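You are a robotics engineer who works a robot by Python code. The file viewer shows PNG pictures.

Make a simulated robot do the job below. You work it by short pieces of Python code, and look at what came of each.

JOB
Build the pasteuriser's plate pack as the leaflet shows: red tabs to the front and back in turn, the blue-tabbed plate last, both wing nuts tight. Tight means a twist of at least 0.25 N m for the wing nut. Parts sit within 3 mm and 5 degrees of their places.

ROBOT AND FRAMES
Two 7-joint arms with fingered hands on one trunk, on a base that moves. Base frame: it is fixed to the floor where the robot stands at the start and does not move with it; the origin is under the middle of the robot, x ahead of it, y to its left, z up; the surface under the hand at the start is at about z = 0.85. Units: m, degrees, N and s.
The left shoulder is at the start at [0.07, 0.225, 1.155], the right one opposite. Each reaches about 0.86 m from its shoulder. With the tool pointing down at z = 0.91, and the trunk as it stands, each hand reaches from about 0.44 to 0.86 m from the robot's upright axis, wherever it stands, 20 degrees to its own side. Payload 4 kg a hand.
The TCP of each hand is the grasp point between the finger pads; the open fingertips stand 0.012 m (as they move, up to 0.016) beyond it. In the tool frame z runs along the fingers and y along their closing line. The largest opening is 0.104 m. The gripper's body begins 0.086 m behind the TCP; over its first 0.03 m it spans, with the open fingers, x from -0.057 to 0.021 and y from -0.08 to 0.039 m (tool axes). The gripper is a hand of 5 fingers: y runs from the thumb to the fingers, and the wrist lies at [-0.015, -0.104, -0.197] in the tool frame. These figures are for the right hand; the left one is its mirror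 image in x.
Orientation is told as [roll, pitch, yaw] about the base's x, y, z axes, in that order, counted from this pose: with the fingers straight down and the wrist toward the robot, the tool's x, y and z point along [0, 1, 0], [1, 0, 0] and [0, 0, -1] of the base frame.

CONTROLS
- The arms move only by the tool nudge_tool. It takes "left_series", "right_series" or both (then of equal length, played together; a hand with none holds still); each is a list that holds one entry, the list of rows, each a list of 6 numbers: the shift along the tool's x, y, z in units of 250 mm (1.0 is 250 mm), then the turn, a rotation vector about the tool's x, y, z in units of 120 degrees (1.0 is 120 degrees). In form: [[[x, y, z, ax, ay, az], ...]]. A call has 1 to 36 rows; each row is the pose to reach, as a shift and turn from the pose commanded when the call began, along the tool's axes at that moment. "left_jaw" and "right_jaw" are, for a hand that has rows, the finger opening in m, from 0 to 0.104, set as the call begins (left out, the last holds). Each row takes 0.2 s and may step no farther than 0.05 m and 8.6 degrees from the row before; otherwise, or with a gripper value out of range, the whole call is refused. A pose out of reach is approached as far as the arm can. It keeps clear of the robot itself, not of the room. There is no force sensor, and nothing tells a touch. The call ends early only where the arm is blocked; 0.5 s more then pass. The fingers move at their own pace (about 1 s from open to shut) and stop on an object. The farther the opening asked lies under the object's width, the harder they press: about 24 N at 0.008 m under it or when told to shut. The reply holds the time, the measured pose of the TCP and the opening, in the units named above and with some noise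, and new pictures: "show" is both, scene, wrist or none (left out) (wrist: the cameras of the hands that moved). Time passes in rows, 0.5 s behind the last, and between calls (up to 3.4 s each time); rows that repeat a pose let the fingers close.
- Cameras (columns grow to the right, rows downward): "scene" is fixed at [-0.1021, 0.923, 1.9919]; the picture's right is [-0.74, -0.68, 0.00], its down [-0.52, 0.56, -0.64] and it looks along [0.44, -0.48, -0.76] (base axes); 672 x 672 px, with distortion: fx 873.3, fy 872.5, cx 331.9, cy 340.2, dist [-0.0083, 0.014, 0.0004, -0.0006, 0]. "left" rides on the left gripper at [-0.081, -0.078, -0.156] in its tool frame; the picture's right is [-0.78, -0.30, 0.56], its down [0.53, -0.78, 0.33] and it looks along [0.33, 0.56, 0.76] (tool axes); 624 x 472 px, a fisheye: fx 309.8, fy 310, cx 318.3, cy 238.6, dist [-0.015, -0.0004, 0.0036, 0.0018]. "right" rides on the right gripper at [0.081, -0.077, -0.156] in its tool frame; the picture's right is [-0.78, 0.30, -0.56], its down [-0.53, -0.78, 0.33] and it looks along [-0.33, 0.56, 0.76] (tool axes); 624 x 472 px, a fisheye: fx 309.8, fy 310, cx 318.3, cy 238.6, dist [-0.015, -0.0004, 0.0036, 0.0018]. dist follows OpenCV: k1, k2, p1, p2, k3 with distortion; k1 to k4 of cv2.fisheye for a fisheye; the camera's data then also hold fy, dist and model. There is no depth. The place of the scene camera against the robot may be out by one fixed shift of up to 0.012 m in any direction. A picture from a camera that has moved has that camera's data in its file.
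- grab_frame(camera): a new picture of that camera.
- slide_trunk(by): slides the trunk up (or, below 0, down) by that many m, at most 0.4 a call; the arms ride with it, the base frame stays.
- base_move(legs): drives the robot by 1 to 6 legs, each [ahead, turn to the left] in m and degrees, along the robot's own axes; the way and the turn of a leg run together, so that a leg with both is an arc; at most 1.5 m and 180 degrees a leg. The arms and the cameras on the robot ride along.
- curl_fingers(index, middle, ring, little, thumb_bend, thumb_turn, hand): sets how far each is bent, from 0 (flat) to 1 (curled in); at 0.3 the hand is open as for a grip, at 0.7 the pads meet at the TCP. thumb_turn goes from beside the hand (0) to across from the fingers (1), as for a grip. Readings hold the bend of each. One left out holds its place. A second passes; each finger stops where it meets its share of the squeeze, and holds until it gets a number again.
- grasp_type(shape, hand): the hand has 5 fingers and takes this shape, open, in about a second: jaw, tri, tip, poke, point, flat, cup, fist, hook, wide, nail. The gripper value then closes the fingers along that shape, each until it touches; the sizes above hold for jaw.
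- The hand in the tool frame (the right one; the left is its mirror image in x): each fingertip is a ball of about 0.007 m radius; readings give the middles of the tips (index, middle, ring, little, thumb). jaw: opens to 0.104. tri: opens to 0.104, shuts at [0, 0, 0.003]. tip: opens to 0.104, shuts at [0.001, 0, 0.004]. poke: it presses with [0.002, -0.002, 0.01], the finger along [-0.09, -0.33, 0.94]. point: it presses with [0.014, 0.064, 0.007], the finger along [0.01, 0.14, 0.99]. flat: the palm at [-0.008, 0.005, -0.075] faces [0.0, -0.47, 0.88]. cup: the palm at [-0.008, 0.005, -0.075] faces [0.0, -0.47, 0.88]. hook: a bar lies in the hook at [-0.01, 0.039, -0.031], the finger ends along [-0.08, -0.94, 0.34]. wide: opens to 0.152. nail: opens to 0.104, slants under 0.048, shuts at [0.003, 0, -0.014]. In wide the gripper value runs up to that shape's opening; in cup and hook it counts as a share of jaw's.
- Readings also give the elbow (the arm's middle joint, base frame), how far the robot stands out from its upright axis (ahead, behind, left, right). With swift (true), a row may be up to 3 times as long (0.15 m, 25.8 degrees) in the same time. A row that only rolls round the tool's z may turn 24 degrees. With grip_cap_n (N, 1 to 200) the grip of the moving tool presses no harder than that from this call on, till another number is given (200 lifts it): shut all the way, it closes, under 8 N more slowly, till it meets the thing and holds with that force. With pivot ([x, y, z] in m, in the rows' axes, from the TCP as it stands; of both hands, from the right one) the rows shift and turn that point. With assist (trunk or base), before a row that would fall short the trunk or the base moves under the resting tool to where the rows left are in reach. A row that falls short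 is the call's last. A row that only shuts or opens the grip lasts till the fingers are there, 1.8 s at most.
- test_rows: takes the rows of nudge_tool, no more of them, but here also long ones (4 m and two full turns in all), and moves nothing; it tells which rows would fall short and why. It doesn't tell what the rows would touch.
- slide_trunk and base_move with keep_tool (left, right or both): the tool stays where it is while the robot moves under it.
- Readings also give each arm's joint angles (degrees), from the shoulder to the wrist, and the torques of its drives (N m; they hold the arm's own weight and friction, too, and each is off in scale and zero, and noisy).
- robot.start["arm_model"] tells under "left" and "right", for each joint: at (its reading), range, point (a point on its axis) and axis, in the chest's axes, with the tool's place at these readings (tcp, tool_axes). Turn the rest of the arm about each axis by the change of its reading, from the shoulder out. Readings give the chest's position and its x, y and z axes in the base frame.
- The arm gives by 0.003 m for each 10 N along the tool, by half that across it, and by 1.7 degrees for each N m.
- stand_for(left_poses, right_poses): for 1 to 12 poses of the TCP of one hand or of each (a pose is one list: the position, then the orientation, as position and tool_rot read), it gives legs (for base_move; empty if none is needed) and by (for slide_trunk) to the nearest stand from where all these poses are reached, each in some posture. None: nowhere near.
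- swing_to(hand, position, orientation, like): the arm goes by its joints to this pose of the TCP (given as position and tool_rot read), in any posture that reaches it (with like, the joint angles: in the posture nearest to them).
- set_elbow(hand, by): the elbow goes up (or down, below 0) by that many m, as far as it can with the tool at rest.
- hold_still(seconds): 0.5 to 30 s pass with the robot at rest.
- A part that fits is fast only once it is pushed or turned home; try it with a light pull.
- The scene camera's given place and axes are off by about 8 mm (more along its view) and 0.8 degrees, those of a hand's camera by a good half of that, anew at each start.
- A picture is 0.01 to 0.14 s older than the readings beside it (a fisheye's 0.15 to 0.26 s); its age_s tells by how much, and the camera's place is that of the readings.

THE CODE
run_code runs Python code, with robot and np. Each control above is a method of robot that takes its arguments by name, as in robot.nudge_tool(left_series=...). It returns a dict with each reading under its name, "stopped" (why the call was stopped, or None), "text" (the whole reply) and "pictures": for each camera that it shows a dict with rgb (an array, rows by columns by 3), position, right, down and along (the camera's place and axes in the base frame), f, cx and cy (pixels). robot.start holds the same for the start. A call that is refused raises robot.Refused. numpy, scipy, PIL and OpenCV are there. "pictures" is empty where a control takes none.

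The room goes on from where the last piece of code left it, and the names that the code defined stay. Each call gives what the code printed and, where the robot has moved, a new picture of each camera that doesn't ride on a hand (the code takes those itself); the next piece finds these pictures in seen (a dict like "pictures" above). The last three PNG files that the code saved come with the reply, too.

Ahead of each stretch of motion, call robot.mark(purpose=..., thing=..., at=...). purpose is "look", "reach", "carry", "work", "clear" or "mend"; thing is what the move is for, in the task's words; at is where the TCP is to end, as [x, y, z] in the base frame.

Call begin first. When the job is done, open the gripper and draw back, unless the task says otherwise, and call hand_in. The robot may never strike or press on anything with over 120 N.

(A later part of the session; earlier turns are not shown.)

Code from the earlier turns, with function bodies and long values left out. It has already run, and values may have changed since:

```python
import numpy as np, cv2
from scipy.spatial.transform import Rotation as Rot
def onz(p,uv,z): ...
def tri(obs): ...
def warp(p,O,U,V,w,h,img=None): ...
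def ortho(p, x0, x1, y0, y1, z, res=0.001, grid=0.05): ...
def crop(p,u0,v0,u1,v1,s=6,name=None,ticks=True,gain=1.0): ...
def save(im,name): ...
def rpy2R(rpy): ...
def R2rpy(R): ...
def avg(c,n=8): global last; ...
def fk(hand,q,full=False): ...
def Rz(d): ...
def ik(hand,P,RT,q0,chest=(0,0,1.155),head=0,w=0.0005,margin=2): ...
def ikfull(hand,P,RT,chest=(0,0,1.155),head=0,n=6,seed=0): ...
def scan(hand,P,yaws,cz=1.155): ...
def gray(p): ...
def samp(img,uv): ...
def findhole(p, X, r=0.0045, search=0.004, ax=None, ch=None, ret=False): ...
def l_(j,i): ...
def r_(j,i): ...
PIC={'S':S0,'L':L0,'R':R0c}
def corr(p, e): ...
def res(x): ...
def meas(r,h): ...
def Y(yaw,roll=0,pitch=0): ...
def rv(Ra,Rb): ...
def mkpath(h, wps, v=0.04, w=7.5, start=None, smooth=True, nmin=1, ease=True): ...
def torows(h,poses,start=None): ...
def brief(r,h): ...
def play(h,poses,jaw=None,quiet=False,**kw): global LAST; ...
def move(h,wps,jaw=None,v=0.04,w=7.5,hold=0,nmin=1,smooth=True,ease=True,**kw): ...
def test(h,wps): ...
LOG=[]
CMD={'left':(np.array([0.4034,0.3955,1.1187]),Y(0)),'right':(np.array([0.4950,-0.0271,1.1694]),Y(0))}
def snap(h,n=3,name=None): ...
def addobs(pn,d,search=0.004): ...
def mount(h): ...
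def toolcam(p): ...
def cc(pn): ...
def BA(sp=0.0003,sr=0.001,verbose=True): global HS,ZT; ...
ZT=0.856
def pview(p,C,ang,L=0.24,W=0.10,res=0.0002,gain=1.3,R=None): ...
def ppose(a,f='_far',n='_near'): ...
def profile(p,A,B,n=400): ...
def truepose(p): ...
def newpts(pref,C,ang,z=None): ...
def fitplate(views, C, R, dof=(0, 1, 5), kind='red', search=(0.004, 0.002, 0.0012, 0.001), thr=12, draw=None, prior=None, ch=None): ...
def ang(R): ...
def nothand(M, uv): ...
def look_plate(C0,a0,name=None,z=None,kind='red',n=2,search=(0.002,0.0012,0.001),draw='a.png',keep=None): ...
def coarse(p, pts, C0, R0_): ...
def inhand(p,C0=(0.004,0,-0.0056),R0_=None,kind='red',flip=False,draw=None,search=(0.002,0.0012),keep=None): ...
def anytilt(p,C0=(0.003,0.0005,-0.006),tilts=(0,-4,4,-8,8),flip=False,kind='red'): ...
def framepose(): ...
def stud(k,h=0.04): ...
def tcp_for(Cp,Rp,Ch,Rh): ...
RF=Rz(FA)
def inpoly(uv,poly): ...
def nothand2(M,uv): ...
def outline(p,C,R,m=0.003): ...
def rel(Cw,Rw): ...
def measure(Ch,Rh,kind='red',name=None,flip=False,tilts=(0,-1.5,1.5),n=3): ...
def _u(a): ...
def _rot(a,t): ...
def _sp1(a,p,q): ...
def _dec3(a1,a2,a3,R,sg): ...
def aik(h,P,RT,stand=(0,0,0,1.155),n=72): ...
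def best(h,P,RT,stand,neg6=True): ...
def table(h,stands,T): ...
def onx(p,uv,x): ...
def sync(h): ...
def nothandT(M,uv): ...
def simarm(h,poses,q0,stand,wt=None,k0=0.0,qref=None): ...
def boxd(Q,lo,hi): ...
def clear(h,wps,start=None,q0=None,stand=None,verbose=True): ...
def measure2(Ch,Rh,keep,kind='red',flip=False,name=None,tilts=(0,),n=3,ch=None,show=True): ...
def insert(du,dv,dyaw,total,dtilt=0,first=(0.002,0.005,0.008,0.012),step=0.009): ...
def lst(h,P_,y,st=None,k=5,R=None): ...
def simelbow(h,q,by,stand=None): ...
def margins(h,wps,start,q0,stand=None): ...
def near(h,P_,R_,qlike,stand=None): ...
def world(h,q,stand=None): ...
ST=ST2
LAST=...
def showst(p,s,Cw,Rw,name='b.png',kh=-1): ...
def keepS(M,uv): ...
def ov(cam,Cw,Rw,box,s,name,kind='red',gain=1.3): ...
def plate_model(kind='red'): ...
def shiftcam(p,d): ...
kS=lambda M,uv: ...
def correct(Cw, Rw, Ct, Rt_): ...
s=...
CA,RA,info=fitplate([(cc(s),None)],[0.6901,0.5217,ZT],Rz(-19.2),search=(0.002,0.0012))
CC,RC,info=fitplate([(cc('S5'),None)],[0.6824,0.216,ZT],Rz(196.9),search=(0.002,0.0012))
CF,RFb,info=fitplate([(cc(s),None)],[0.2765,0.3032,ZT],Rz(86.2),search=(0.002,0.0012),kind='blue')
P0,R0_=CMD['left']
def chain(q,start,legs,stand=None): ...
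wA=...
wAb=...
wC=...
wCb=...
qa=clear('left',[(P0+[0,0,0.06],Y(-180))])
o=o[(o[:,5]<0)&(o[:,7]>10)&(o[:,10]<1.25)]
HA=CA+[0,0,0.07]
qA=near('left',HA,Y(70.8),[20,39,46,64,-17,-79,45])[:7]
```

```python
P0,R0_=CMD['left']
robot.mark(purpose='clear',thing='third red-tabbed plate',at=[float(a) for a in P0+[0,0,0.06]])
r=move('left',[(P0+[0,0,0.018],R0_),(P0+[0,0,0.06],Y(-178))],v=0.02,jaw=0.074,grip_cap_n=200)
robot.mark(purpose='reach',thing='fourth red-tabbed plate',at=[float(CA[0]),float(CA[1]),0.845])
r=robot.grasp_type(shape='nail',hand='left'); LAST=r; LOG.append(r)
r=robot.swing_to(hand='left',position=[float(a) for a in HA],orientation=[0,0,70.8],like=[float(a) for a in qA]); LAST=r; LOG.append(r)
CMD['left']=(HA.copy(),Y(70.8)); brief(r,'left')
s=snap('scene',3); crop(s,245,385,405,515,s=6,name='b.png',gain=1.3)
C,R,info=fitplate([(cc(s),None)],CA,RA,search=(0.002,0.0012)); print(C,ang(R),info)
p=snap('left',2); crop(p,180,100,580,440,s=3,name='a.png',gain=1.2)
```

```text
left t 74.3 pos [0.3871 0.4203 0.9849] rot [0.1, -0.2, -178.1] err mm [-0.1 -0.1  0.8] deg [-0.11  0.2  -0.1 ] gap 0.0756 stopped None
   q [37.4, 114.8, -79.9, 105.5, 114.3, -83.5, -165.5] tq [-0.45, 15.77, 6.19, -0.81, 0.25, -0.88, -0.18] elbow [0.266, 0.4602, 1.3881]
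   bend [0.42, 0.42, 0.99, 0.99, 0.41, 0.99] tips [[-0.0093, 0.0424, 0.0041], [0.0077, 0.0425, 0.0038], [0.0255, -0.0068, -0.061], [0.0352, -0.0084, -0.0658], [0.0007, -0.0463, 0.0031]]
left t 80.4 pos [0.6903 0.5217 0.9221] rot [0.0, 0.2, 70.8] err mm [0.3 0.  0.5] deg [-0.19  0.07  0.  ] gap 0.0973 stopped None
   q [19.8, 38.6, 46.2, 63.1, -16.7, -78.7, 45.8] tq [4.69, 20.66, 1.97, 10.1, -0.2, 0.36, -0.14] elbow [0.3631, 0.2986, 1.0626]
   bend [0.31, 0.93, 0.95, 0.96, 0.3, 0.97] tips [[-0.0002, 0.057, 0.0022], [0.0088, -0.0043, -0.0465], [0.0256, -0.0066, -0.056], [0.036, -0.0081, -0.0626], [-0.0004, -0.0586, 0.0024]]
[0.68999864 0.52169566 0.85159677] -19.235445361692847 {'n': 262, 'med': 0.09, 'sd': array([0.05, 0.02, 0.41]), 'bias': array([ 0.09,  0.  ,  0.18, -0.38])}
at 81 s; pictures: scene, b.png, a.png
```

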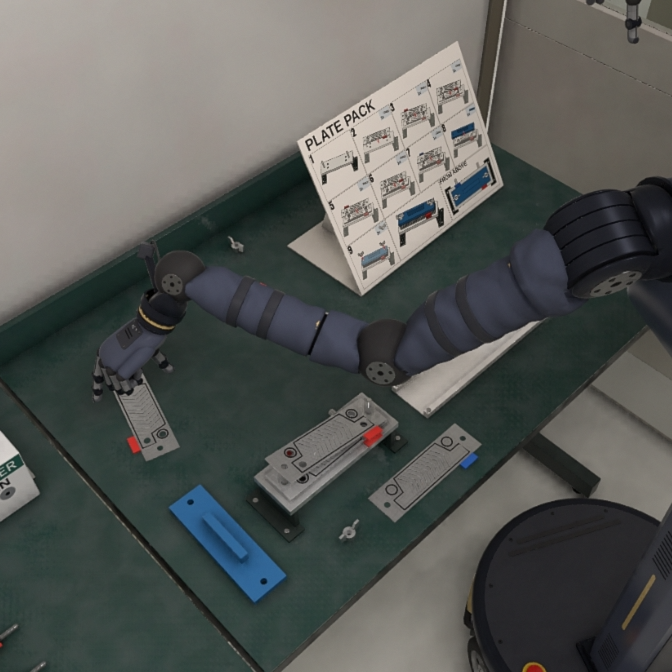

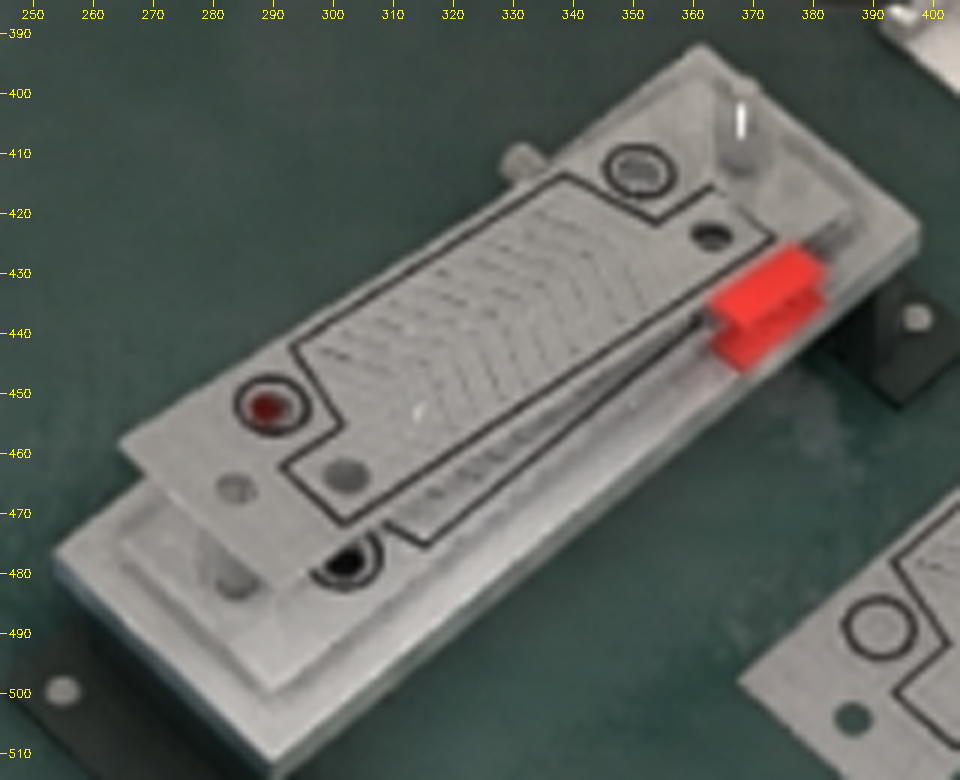

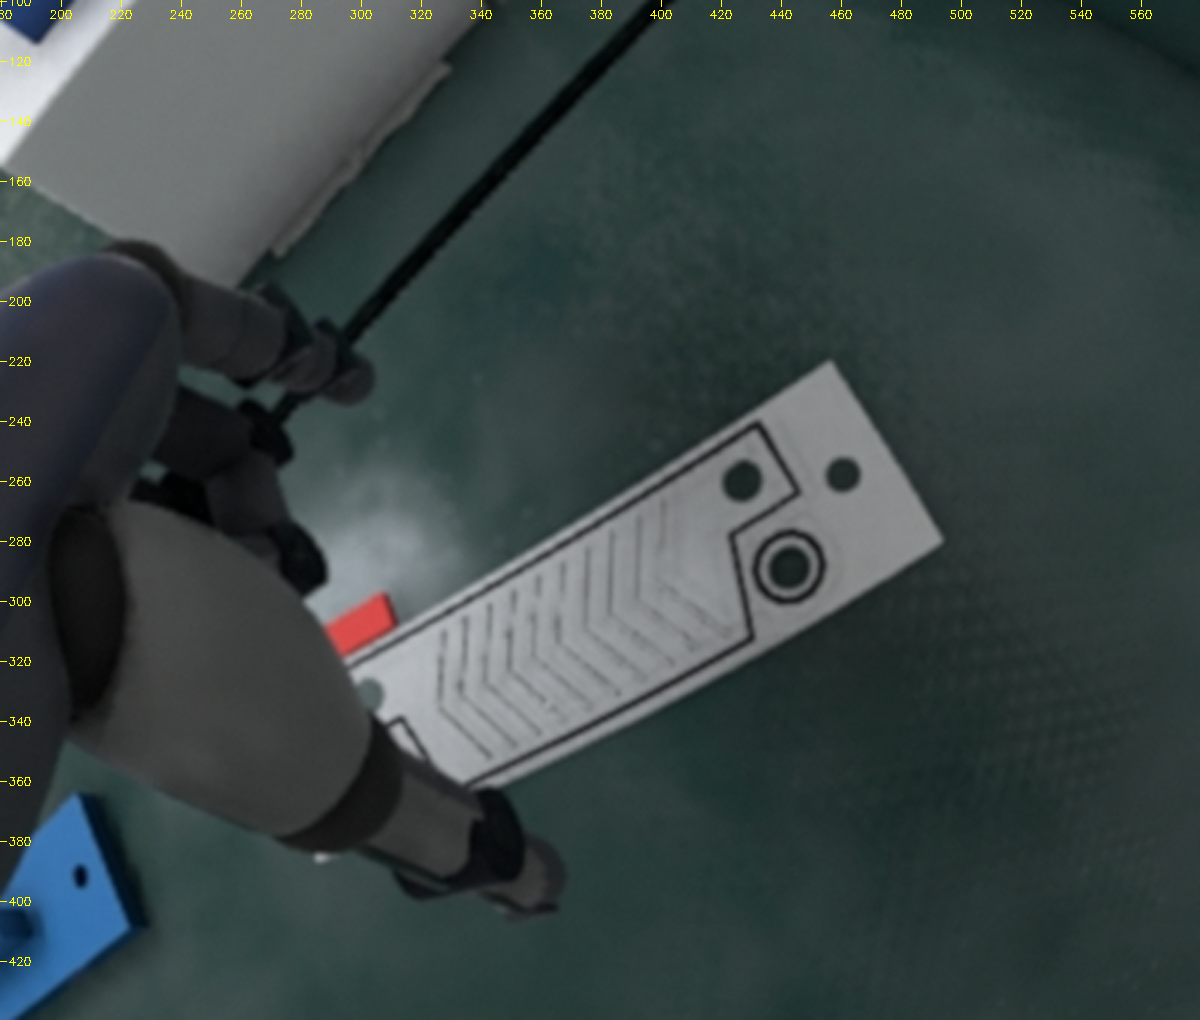

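```python
S7=snap('scene',8,'S7'); cs=cc(S7)
R0_=RF@Rot.from_euler('y',-11.3,degrees=True).as_matrix(); C0=stud(-1,0.009)+R0_@[0.085,0,0]
kS2=lambda M,uv:((M[:,1]<-0.0275)&(M[:,0]>-0.02))|(M[:,2]>0)|((M[:,0]>0.0975)&(M[:,1]<-0.012))|((abs(M[:,0])>0.055)&(abs(M[:,0])<0.07)&(abs(M[:,1])<0.02))
C,R,info=fitplate([(cs,kS2)],C0,R0_,dof=(0,1,4,5),search=(0.002,0.0015,0.001),thr=6); print(rel(C,R),info)
ov(cs,C,R,(245,385,405,505),8,'a.png')
C3,R3=C,R
for r in LOG[-8:]: print(r['time'],r['left_finger_gap'],r['left_bend'])
```

```text
right hole-tip [  0.71  -0.93 -32.93] left hole-tip [-2.56 -0.04  0.24] rot [  0.78 -11.25   0.38] {'n': 193, 'med': 0.05, 'sd': array([0.02, 0.05, 1.08, 0.39]), 'bias': array([ 0.44, -0.  ,  0.14, -0.43])}
62.9 0.0742 [0.42, 0.42, 0.95, 0.96, 0.41, 0.99]
64.6 0.0473 [0.52, 0.52, 0.98, 0.99, 0.53, 1.0]
70.0 0.0449 [0.52, 0.52, 1.0, 1.0, 0.55, 1.0]
71.1 0.0449 [0.52, 0.52, 1.0, 1.0, 0.54, 1.0]
73.2 0.0449 [0.52, 0.52, 1.0, 1.0, 0.54, 1.0]
74.3 0.0756 [0.42, 0.42, 0.99, 0.99, 0.41, 0.99]
75.2 0.0898 [0.31, 0.91, 0.95, 0.96, 0.35, 0.98]
80.4 0.0973 [0.31, 0.93, 0.95, 0.96, 0.3, 0.97]
at 83 s; pictures: a.png
```

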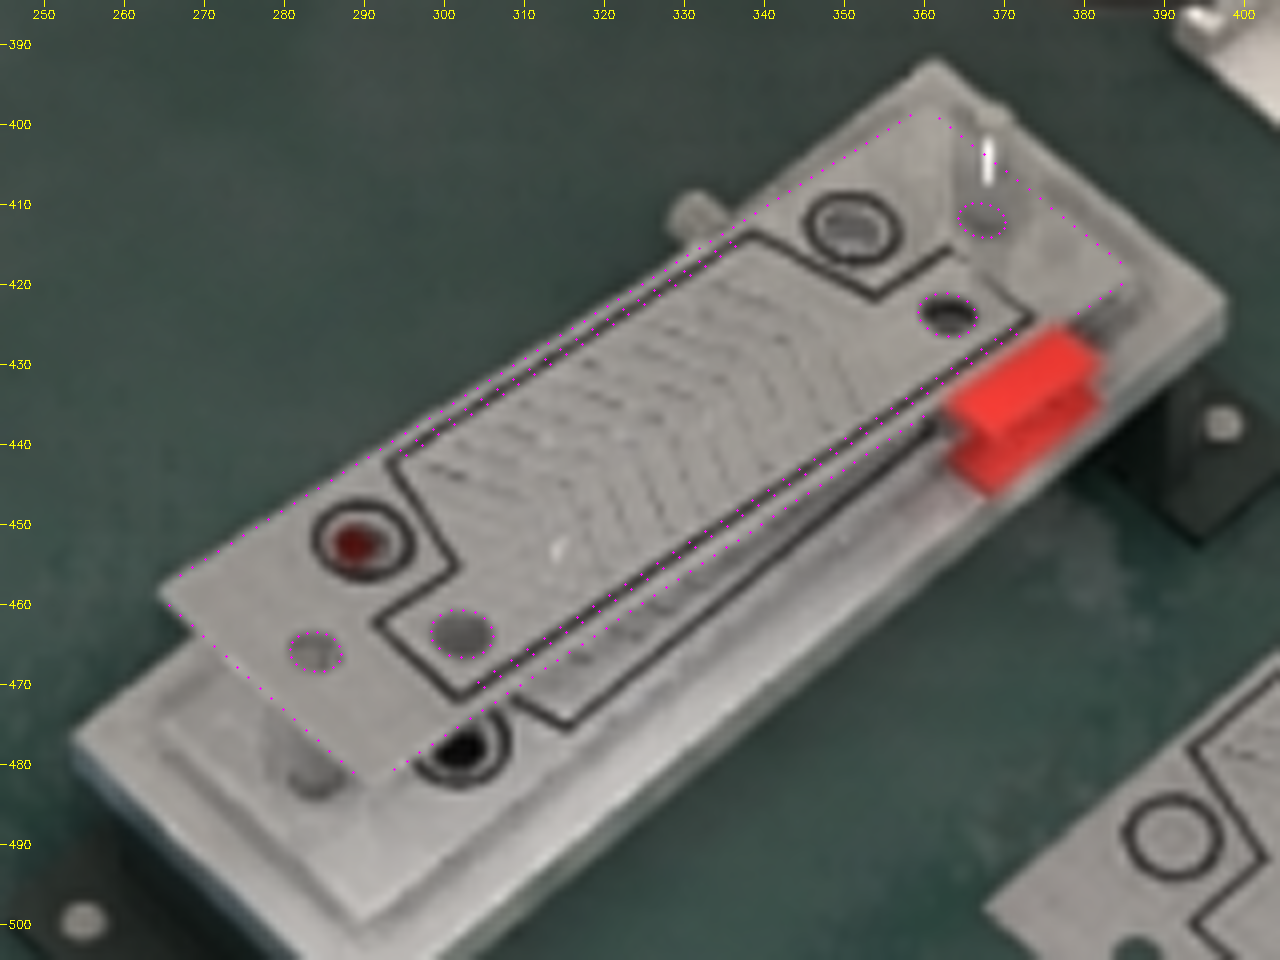

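```python
RN=np.diag([1.,-1,-1])
R3=RF@Rot.from_euler('y',-11.25,degrees=True).as_matrix()
G3,RG3=tcp_for(C3,R3,np.array([0.001,-0.001,0.003]),RN); print(G3,R2rpy(RG3))
up=-RG3[:,2]
wps=[((0.63,0.50,0.975),Y(52)),((0.46,0.42,1.0),Y(8,5)),(G3+up*0.05,RG3),(G3+up*0.022,RG3)]
clear('left',wps+[(G3,RG3)]); t=test('left',wps+[(G3,RG3)]); print(t)
if t.startswith('every'):
    robot.mark(purpose='mend',thing='third red-tabbed plate',at=[float(a) for a in G3])
    r=robot.grasp_type(shape='tri',hand='left'); LAST=r; LOG.append(r)
    r=move('left',wps,v=0.04,w=7,jaw=0.072,hold=2)
    p=snap('left',3,'M1'); Pt,Rt=truepose(p)
    C,R,info=fitplate([(cc(p),nothandT)],C3,R3,dof=(0,1,5),search=(0.002,0.0012),thr=8)
    C,R,info=fitplate([(cc(p),nothandT)],C,R,dof=range(6),search=(0.0012,0.001),thr=8,draw='a.png'); print(rel(C,R),info,'in tool',Rt.T@(C-Pt),Rot.from_matrix(Rt.T@R@RN).as_rotvec(degrees=True))
```

```text
[0.3891128  0.39995298 0.93878143] [11.25        0.         -3.79562826]
clear {'frame': np.float64(0.028), 'bench': np.float64(0.07), 'leaflet': np.float64(0.269)} margin 5.1 joint 4 min q4 68 end q [-27.  -3.  77. 133.  42. -83. -35.] elbow [0.048 0.238 0.994]
every row is in reach
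left fingertips at the last pose, as now bent (base frame): [[0.447, 0.397, 0.937], [0.385, 0.4, 0.987], [0.383, 0.414, 0.998], [0.383, 0.424, 1.007], [0.33, 0.404, 0.937]]
left t 89.2 pos [0.3886 0.3962 0.9599] rot [11.3, 0.0, -3.6] err mm [-0.2  0.5 -0.5] deg [ 0.05 -0.    0.2 ] gap 0.0703 stopped None
   q [-26.8, -0.5, 78.8, 135.8, 42.7, -87.7, -32.0] tq [-3.2, 7.3, 4.47, 8.26, 0.21, 0.6, -0.04] elbow [0.0555, 0.2472, 0.9909]
   bend [0.42, 0.43, 0.95, 0.96, 0.44, 0.99] tips [[-0.0081, 0.0422, 0.0039], [0.0094, 0.0435, 0.0033], [0.0256, -0.0066, -0.056], [0.036, -0.0081, -0.0626], [-0.0005, -0.0436, 0.0022]]
right hole-tip [ -0.7    0.2  -34.22] left hole-tip [-3.77  0.63 -2.08] rot [  0.66 -10.9    0.21] {'n': 192, 'med': 0.13, 'sd': array([0.08, 0.05, 0.2 , 2.12, 2.94, 0.88]), 'bias': array([ 0.39, -0.29,  0.26,  0.  ])} in tool [-0.00017288 -0.00172691  0.02572955] [ 0.58780714 -0.35448874  0.04936166]
at 89 s; pictures: scene, a.png
```

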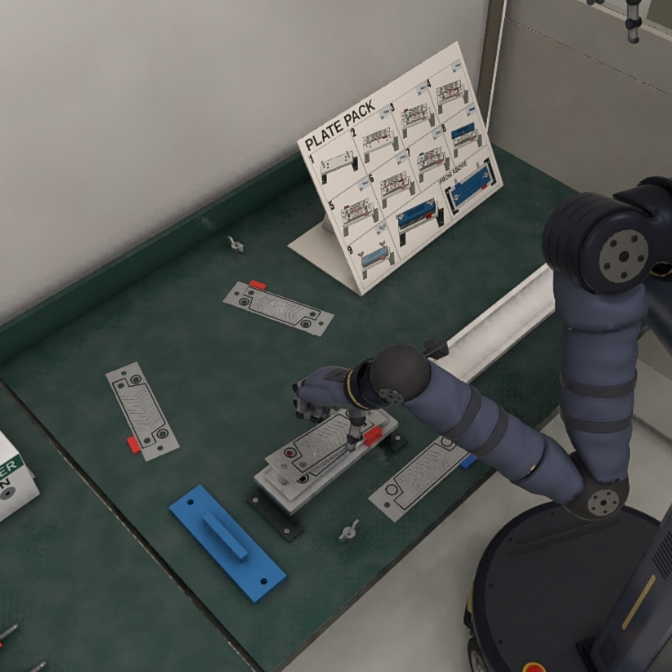

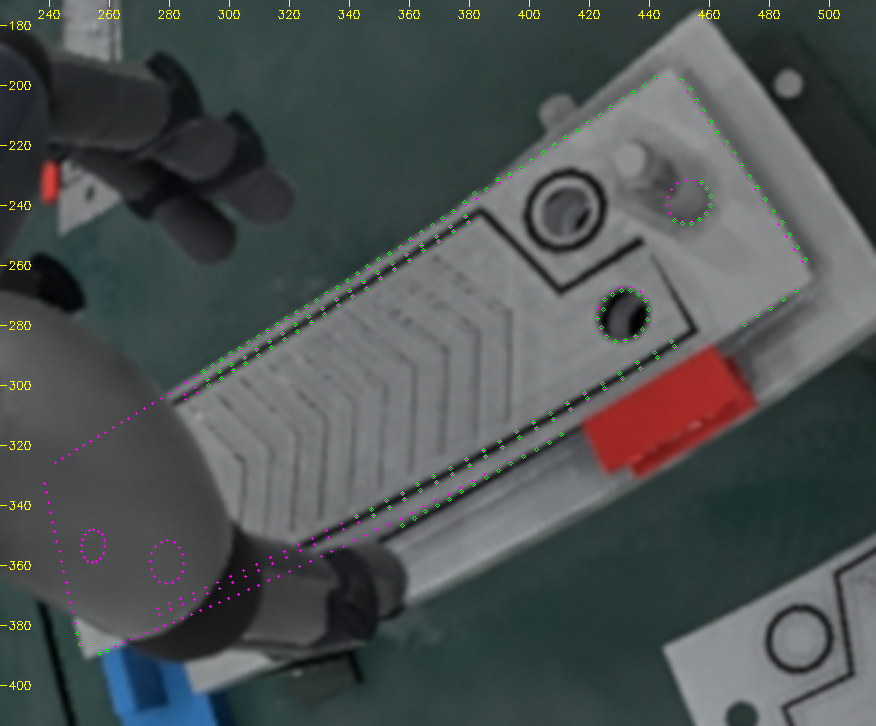

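```python
P0,Rg=CMD['left']; G=P0+Rg@np.array([0,-0.0006,0.0228])
r=move('left',[(G,Rg)],v=0.009)
r=play('left',[(G,Rg)],jaw=0.0,grip_cap_n=14)
p=snap('left',2); Pt,Rt=truepose(p)
Ch,Rh,info=fitplate([(toolcam(p),nothandT)],[0,-0.001,0.003],RN,search=(0.002,0.0012),thr=8)
Ch,Rh,info=fitplate([(toolcam(p),nothandT)],Ch,Rh,dof=range(6),search=(0.0012,0.001),thr=8,draw='a.png'); print((Ch*1000).round(2),Rot.from_matrix(Rh@RN).as_rotvec(degrees=True).round(2),info)
P2,R2=meas(LAST,'left'); Cw,Rw=(Pt+Rt@Ch+P2+R2@Ch)/2,Rt@Rh; print(rel(Cw,Rw))
```

```text
left t 90.2 pos [0.3882 0.3995 0.9383] rot [11.3, 0.0, -3.6] err mm [-0.3 -0.6  0.3] deg [ 0.05 -0.    0.2 ] gap 0.0703 stopped None
   q [-29.9, -2.0, 75.8, 133.1, 42.5, -81.5, -32.2] tq [-3.88, 5.63, 4.48, 7.71, 0.26, 0.72, -0.17] elbow [0.0376, 0.2474, 1.0005]
   bend [0.42, 0.43, 0.95, 0.96, 0.44, 0.99] tips [[-0.0081, 0.0422, 0.0039], [0.0094, 0.0435, 0.0033], [0.0256, -0.0066, -0.056], [0.036, -0.0081, -0.0626], [-0.0005, -0.0436, 0.0022]]
left t 91.7 pos [0.3882 0.4011 0.9368] rot [11.4, 0.1, -3.5] err mm [-0.3  1.  -1.2] deg [0.16 0.09 0.3 ] gap 0.0414 stopped None
   q [-29.8, -2.0, 75.8, 133.0, 42.5, -81.5, -32.3] tq [-3.84, 7.22, 4.33, 8.31, 0.29, 0.58, -0.03] elbow [0.041, 0.2482, 1.0023]
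   bend [0.53, 0.59, 0.98, 0.99, 0.56, 1.0] tips [[-0.0082, 0.0286, 0.004], [0.0092, 0.0234, 0.0021], [0.025, -0.0069, -0.0602], [0.036, -0.0077, -0.0661], [0.0009, -0.0242, 0.0019]]
[0.55 0.85 2.01] [-0.72 -0.3   0.47] {'n': 166, 'med': 0.13, 'sd': array([0.03, 0.07, 0.15, 2.61, 1.71, 0.78]), 'bias': array([ 0.32, -0.25,  0.1 ,  0.06])}
right hole-tip [  0.94  -1.29 -32.89] left hole-tip [-2.24 -1.83 -0.18] rot [ -0.47 -11.09  -0.23]
at 92 s; pictures: scene, a.png
```

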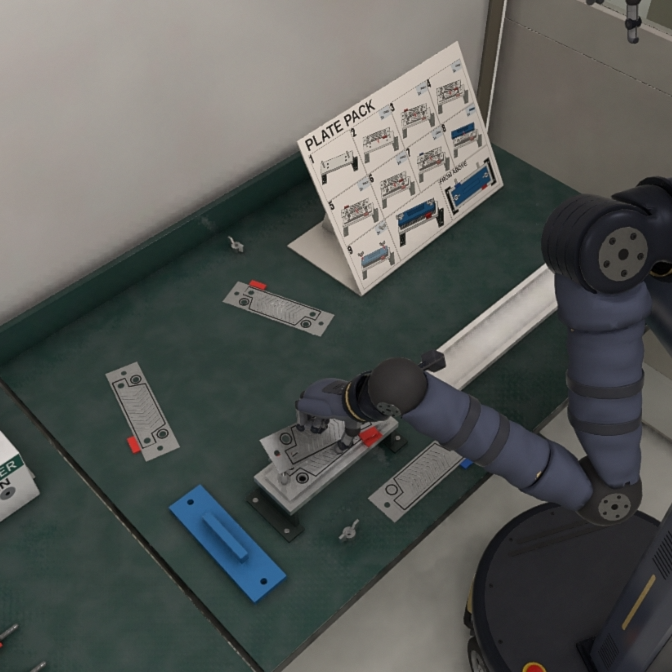

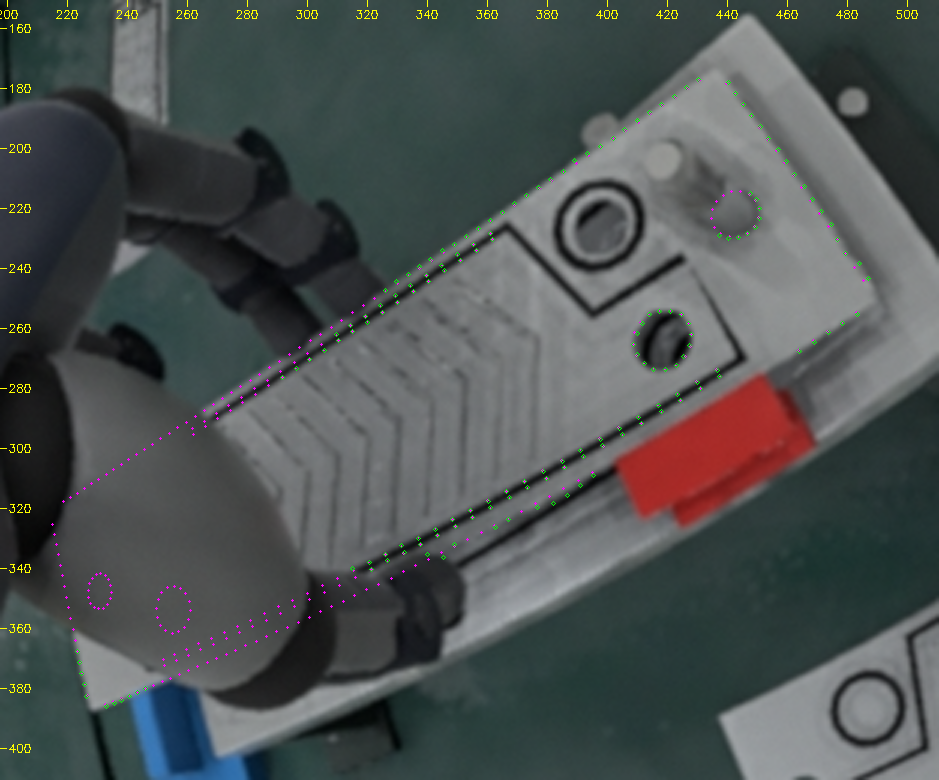

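```python
p=snap('left',3,'M2'); s=snap('scene',6,'S8')
crop(p,180,100,580,440,s=3,name='a.png',gain=1.2); crop(s,245,375,405,515,s=7,name='b.png',gain=1.3)
print(p['age_s'],p['position'],PIC['M1']['position'])
```

```text
0.24 [0.3053 0.2949 1.0743] [0.3049 0.2901 1.0953]
at 92 s; pictures: a.png, b.png
```

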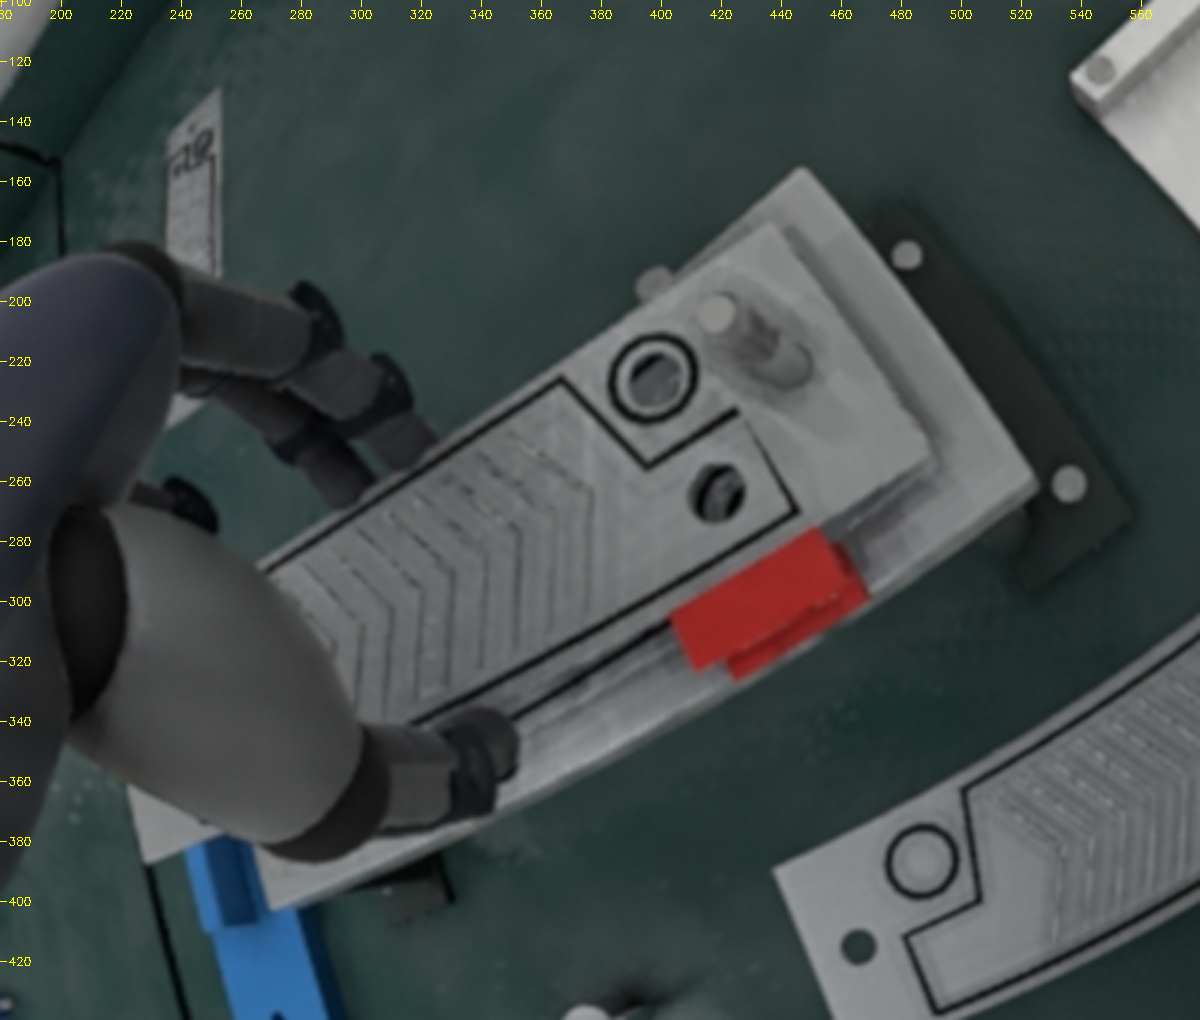

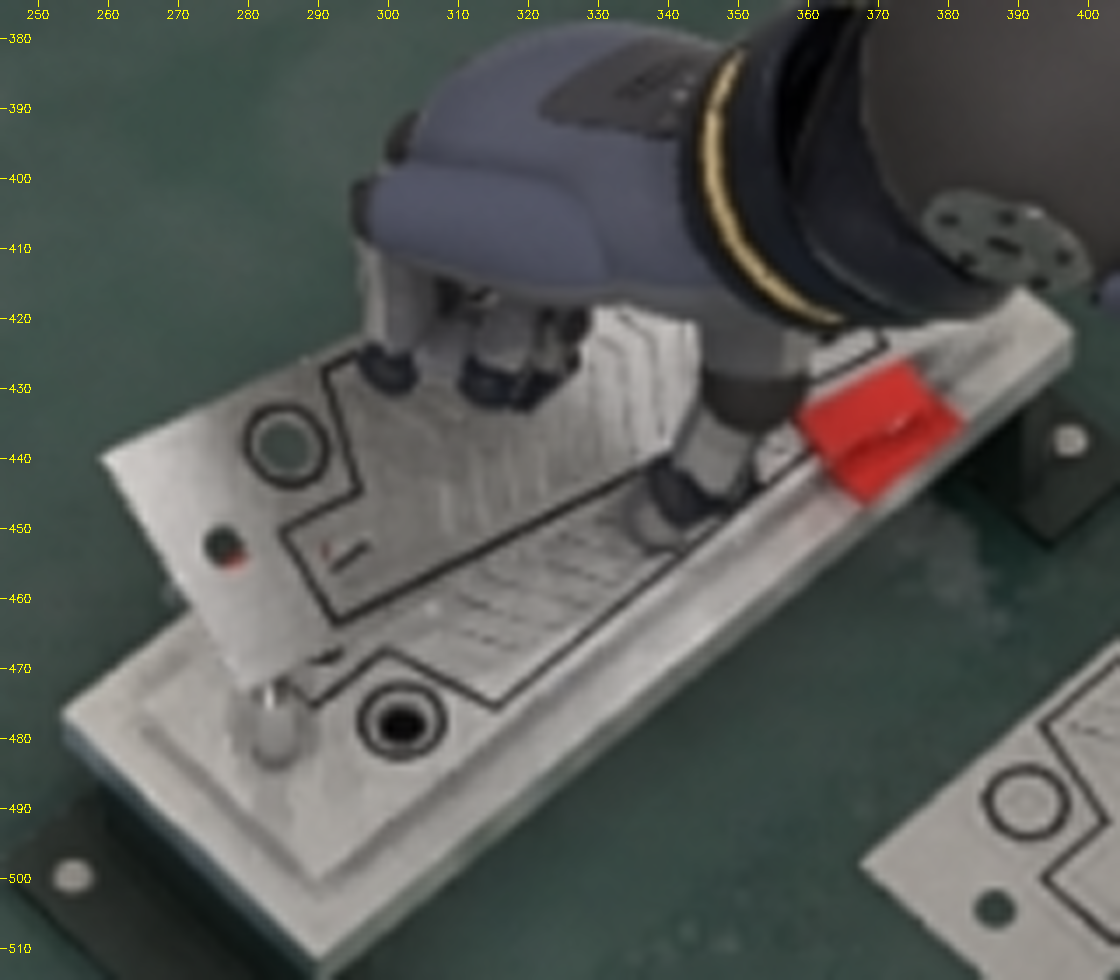

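```python
cs=cc(s)
C,R,e=coarse(cs,[([.085,0,0],(276.5,452.5)),([.062,-.013,0.001],(285.5,438.3)),([.098,-.028,0],(259.3,440)),([.074,.024,0.001],(293.3,463.5)),([.074,.002,0.001],(285,450.5)),([-.045,.028,0.002],(358.3,434)),([-.075,.028,0.002],(374,425.7)),([.047,-.024,0.001],(290.8,427.7))],C3,R3); print(e)
print(rel(C,R)); Pt,Rt=truepose(p); print('in tool',Rt.T@(C-Pt),Rot.from_matrix(Rt.T@R@RN).as_rotvec(degrees=True))
for v in (-0.028,0.028): print(Rt.T@(C+R@[0,v,0]-Pt))
```

```text
[ 0.8  0.2  0.3  0.1  0.1 -0.4 -0.5  0.1 -0.4 -0.   0.4 -0.5 -0.2  0.3
 -0.6  0.3]
right hole-tip [  1.93   1.38 -20.92] left hole-tip [ -3.39 -13.43  18.59] rot [-18.9  -12.5   -7.23]
in tool [ 0.00349427  0.00508409 -0.01223948] [-19.71596242   1.18581963   5.58982356]
[ 0.00072199  0.03131216 -0.02164175]
[ 0.00626655 -0.02114399 -0.00283721]
at 92 s; pictures: none, as the robot has not moved
```

```python
robot.mark(purpose='mend',thing='third red-tabbed plate',at=[float(a) for a in G])
r=play('left',[(G,Rg)]*2,jaw=0.082,grip_cap_n=200)
p=snap('left',3,'M3'); s=snap('scene',6,'S9')
crop(p,180,100,580,440,s=3,name='a.png',gain=1.2); crop(s,245,375,405,515,s=7,name='b.png',gain=1.3)
```

```text
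left t 93.3 pos [0.3882 0.4007 0.9372] rot [11.4, 0.0, -3.7] err mm [-0.3  0.6 -0.8] deg [ 0.15 -0.01  0.1 ] gap 0.0839 stopped None
   q [-29.9, -2.0, 75.8, 133.1, 42.6, -81.5, -32.3] tq [-3.8, 6.06, 4.77, 8.09, 0.25, 0.67, -0.11] elbow [0.041, 0.2482, 1.0023]
   bend [0.38, 0.39, 0.95, 0.97, 0.37, 0.99] tips [[-0.0093, 0.0483, 0.0038], [0.0075, 0.0472, 0.0037], [0.0255, -0.0075, -0.0565], [0.037, -0.0081, -0.0619], [-0.0001, -0.0489, 0.003]]
at 93 s; pictures: scene, a.png, b.png
```

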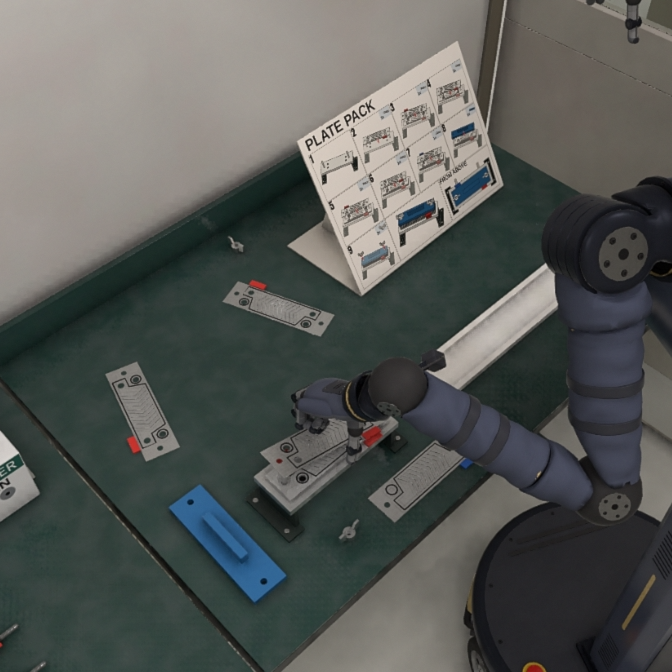

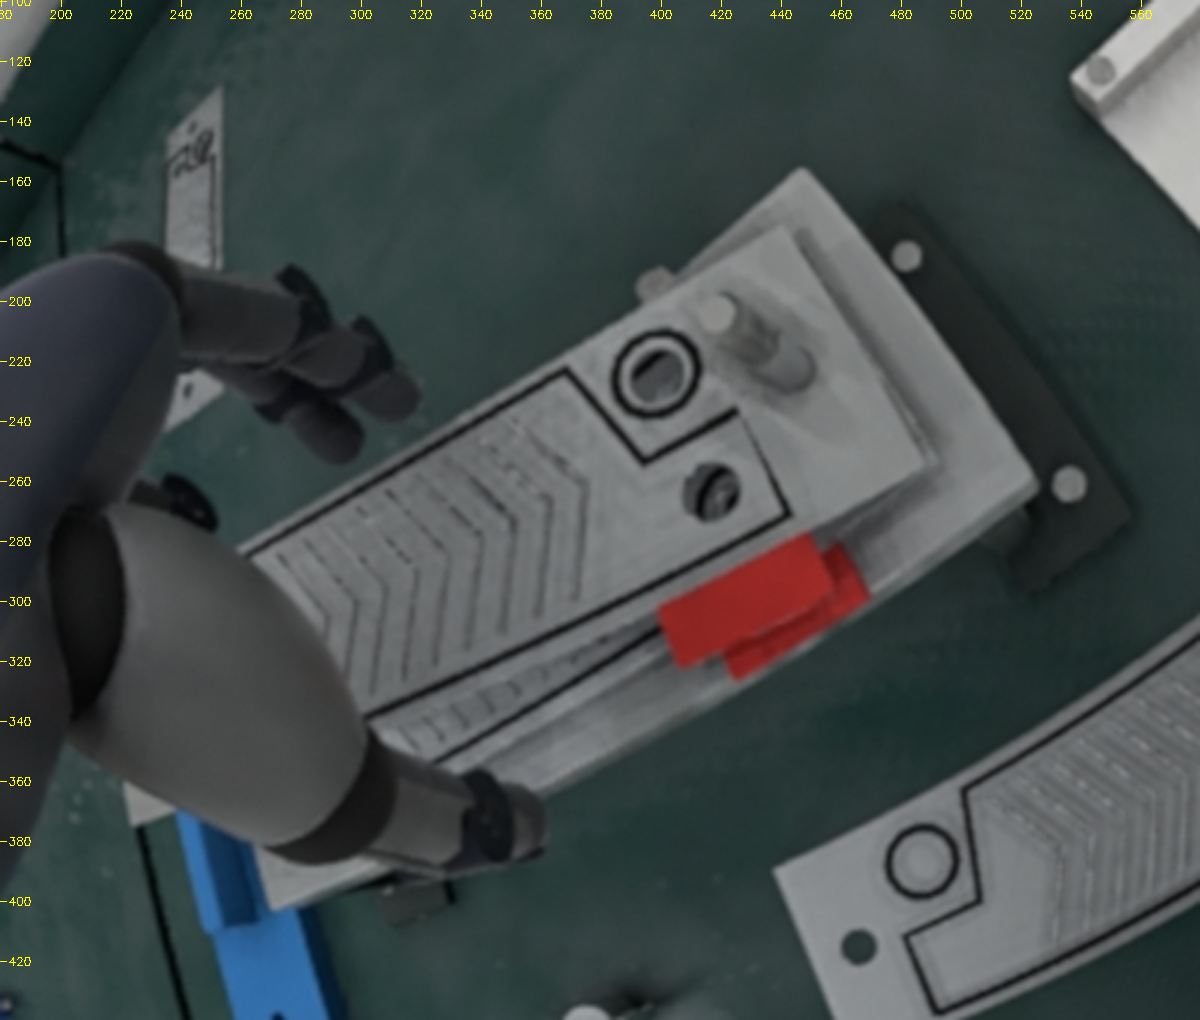

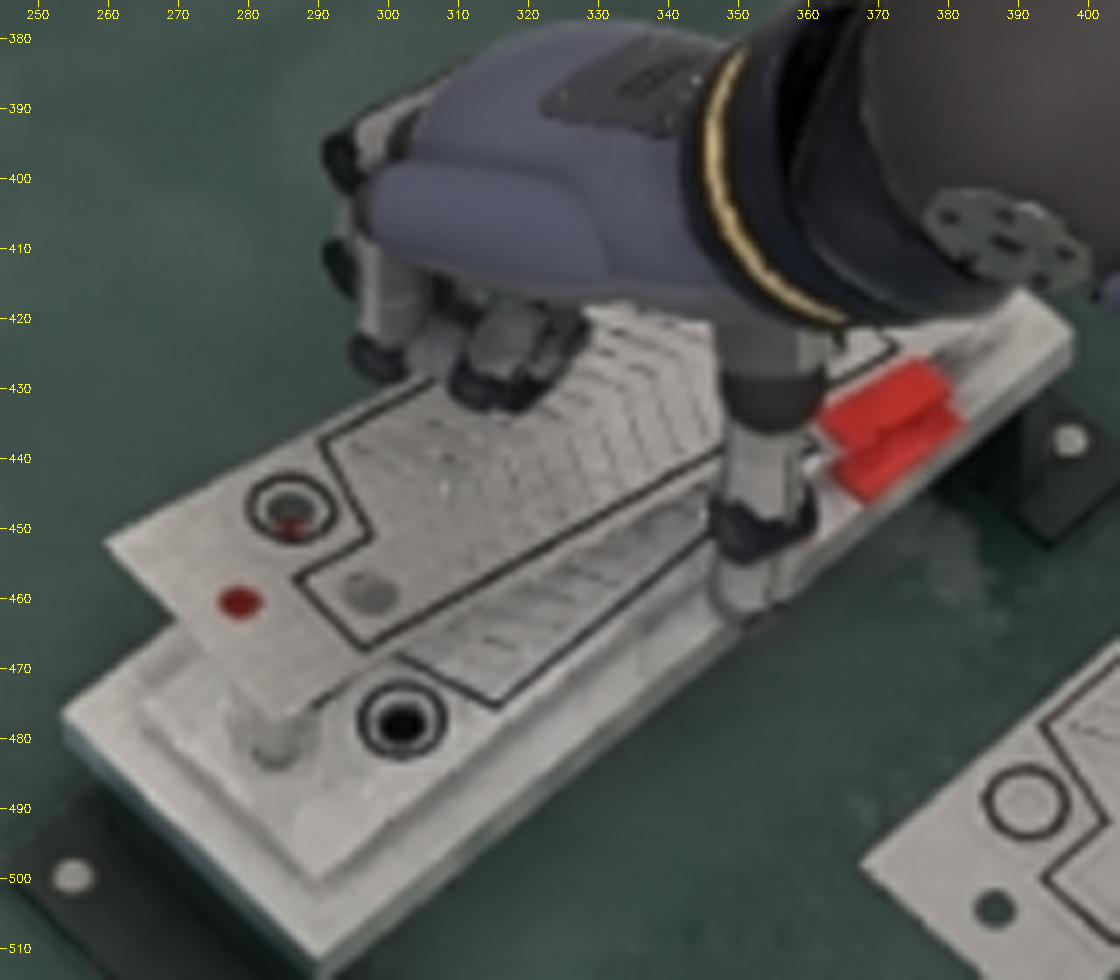

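```python
cs=cc(s); Pt,Rt=truepose(p)
R0_=Rz(-3)@R3; C0=stud(-1,0.009)+R0_@[0.085,0,0]
C,R,info=fitplate([(cc(p),nothandT)],C0,R0_,dof=(0,1,2,5),search=(0.003,0.002,0.0012),thr=8)
C,R,info=fitplate([(cc(p),nothandT)],C,R,dof=range(6),search=(0.0012,0.001),thr=8,draw='a.png'); print(rel(C,R),info)
Ci,Ri=Rt.T@(C-Pt),Rt.T@R; print('in tool',Ci,Rot.from_matrix(Ri@RN).as_rotvec(degrees=True))
C2,R2,info=fitplate([(cs,lambda M,uv:kS2(M,uv)&(M[:,0]>0.04))],C,R,dof=(0,1),search=(0.002,0.001),thr=6); print(rel(C2,R2),info)
```

```text
right hole-tip [  0.5   -0.85 -32.05] left hole-tip [ -3.15 -11.73   1.28] rot [  0.66 -11.34  -3.63] {'n': 151, 'med': 0.12, 'sd': array([0.08, 0.05, 0.15, 1.49, 2.58, 0.69]), 'bias': array([ 0.28, -0.35,  0.05,  0.05])}
in tool [0.00044088 0.00541673 0.00197164] [ 0.12439774 -0.05653099  3.92782997]
right hole-tip [  0.68  -0.43 -32.05] left hole-tip [ -2.97 -11.31   1.28] rot [  0.66 -11.34  -3.63] {'n': 61, 'med': 0.06, 'sd': array([0.04, 0.05]), 'bias': array([ 0.22,  0.  , -0.25, -0.43])}
at 93 s; pictures: a.png
```

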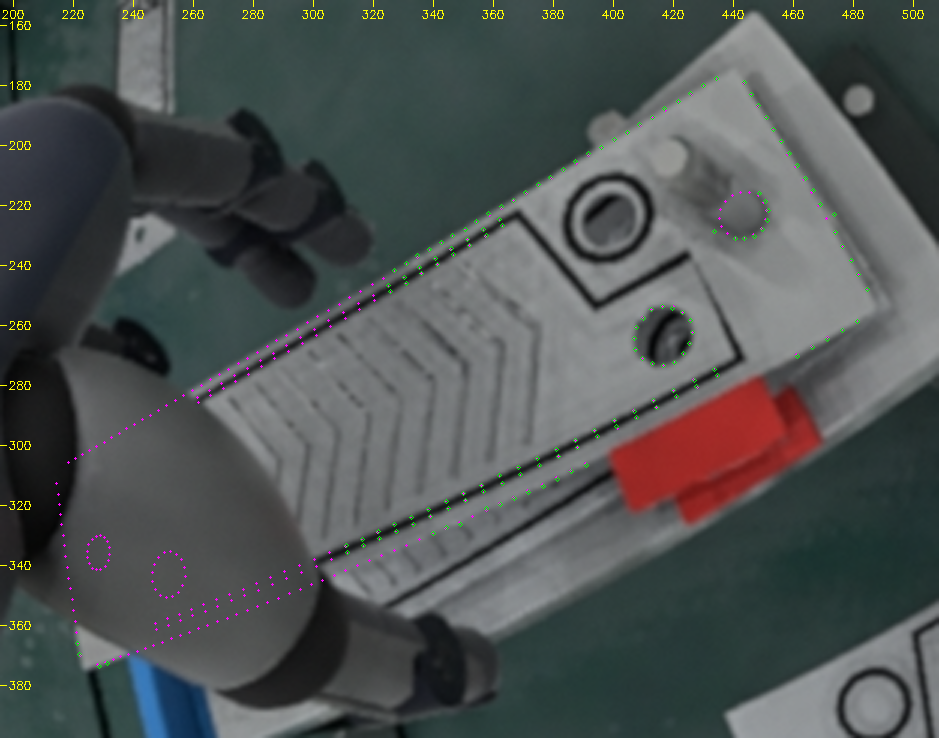

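```python
P0,R0_=CMD['left']
Rg=R0_@Ri@RN; G=P0+R0_@Ci-Rg@np.array([0.0004,-0.0012,0.0036]); print(G,R2rpy(Rg))
r=move('left',[(G,Rg)],v=0.005,w=2.5,jaw=0.068)
r=play('left',[(G,Rg)]*2,jaw=0.0,grip_cap_n=7)
p=snap('left',2); Pt,Rt=truepose(p); s=snap('scene',4)
Ch,Rh,info=fitplate([(toolcam(p),nothandT)],[0,-0.001,0.0035],RN,search=(0.002,0.0012),thr=8)
Ch,Rh,info=fitplate([(toolcam(p),nothandT)],Ch,Rh,dof=range(6),search=(0.0012,0.001),thr=8,draw='a.png'); print((Ch*1000).round(2),Rot.from_matrix(Rh@RN).as_rotvec(degrees=True).round(2),info)
P2,R2=meas(LAST,'left'); Cw,Rw=(Pt+Rt@Ch+P2+R2@Ch)/2,Rt@Rh; print(rel(Cw,Rw))
C2,R2,info=fitplate([(cc(s),lambda M,uv:kS2(M,uv)&(M[:,0]>0.04))],Cw,Rw,dof=(0,1),search=(0.002,0.001),thr=6); print(rel(C2,R2),info)
crop(s,245,375,405,515,s=7,name='b.png',gain=1.3)
```

```text
[0.39508101 0.39935903 0.93958453] [11.16384011  0.88574016 -7.62446024]
left t 94.3 pos [0.3949 0.3991 0.9408] rot [11.3, 1.0, -7.6] err mm [-0.2 -0.3  1.2] deg [0.15 0.1  0.02] gap 0.0727 stopped None
   q [-30.7, 0.7, 75.2, 131.7, 45.1, -82.7, -34.0] tq [-4.25, 6.55, 5.27, 8.04, 0.31, 0.77, -0.13] elbow [0.0438, 0.2625, 1.0037]
   bend [0.44, 0.44, 0.95, 0.97, 0.41, 0.99] tips [[-0.0089, 0.0418, 0.004], [0.0094, 0.0407, 0.004], [0.0253, -0.0068, -0.0551], [0.037, -0.0081, -0.0619], [-0.0007, -0.0443, 0.0043]]
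left t 96.0 pos [0.3949 0.3992 0.9407] rot [11.2, 0.9, -7.5] err mm [-0.2 -0.2  1.1] deg [0.04 0.01 0.12] gap 0.0509 stopped None
   q [-30.7, 0.6, 75.2, 131.7, 45.1, -82.6, -34.0] tq [-3.92, 7.08, 5.14, 8.16, 0.26, 0.69, -0.11] elbow [0.0438, 0.2625, 1.0037]
   bend [0.52, 0.52, 0.99, 1.0, 0.5, 1.0] tips [[-0.0086, 0.0305, 0.0041], [0.008, 0.0309, 0.004], [0.0238, -0.0068, -0.0621], [0.0358, -0.0075, -0.0669], [-0.0004, -0.036, 0.0035]]
[-0.   -1.5   3.25] [-0.2   0.28 -0.01] {'n': 179, 'med': 0.13, 'sd': array([0.03, 0.07, 0.14, 2.24, 1.57, 0.69]), 'bias': array([ 0.28, -0.38,  0.07,  0.05])}
right hole-tip [  0.22  -0.2  -32.64] left hole-tip [ -3.61 -11.48   1.41] rot [  0.42 -11.58  -3.79]
right hole-tip [  0.98   0.23 -32.64] left hole-tip [ -2.85 -11.05   1.41] rot [  0.42 -11.58  -3.79] {'n': 61, 'med': 0.07, 'sd': array([0.05, 0.06]), 'bias': array([ 0.25,  0.  ,  0.12, -0.46])}
at 96 s; pictures: scene, a.png, b.png
```

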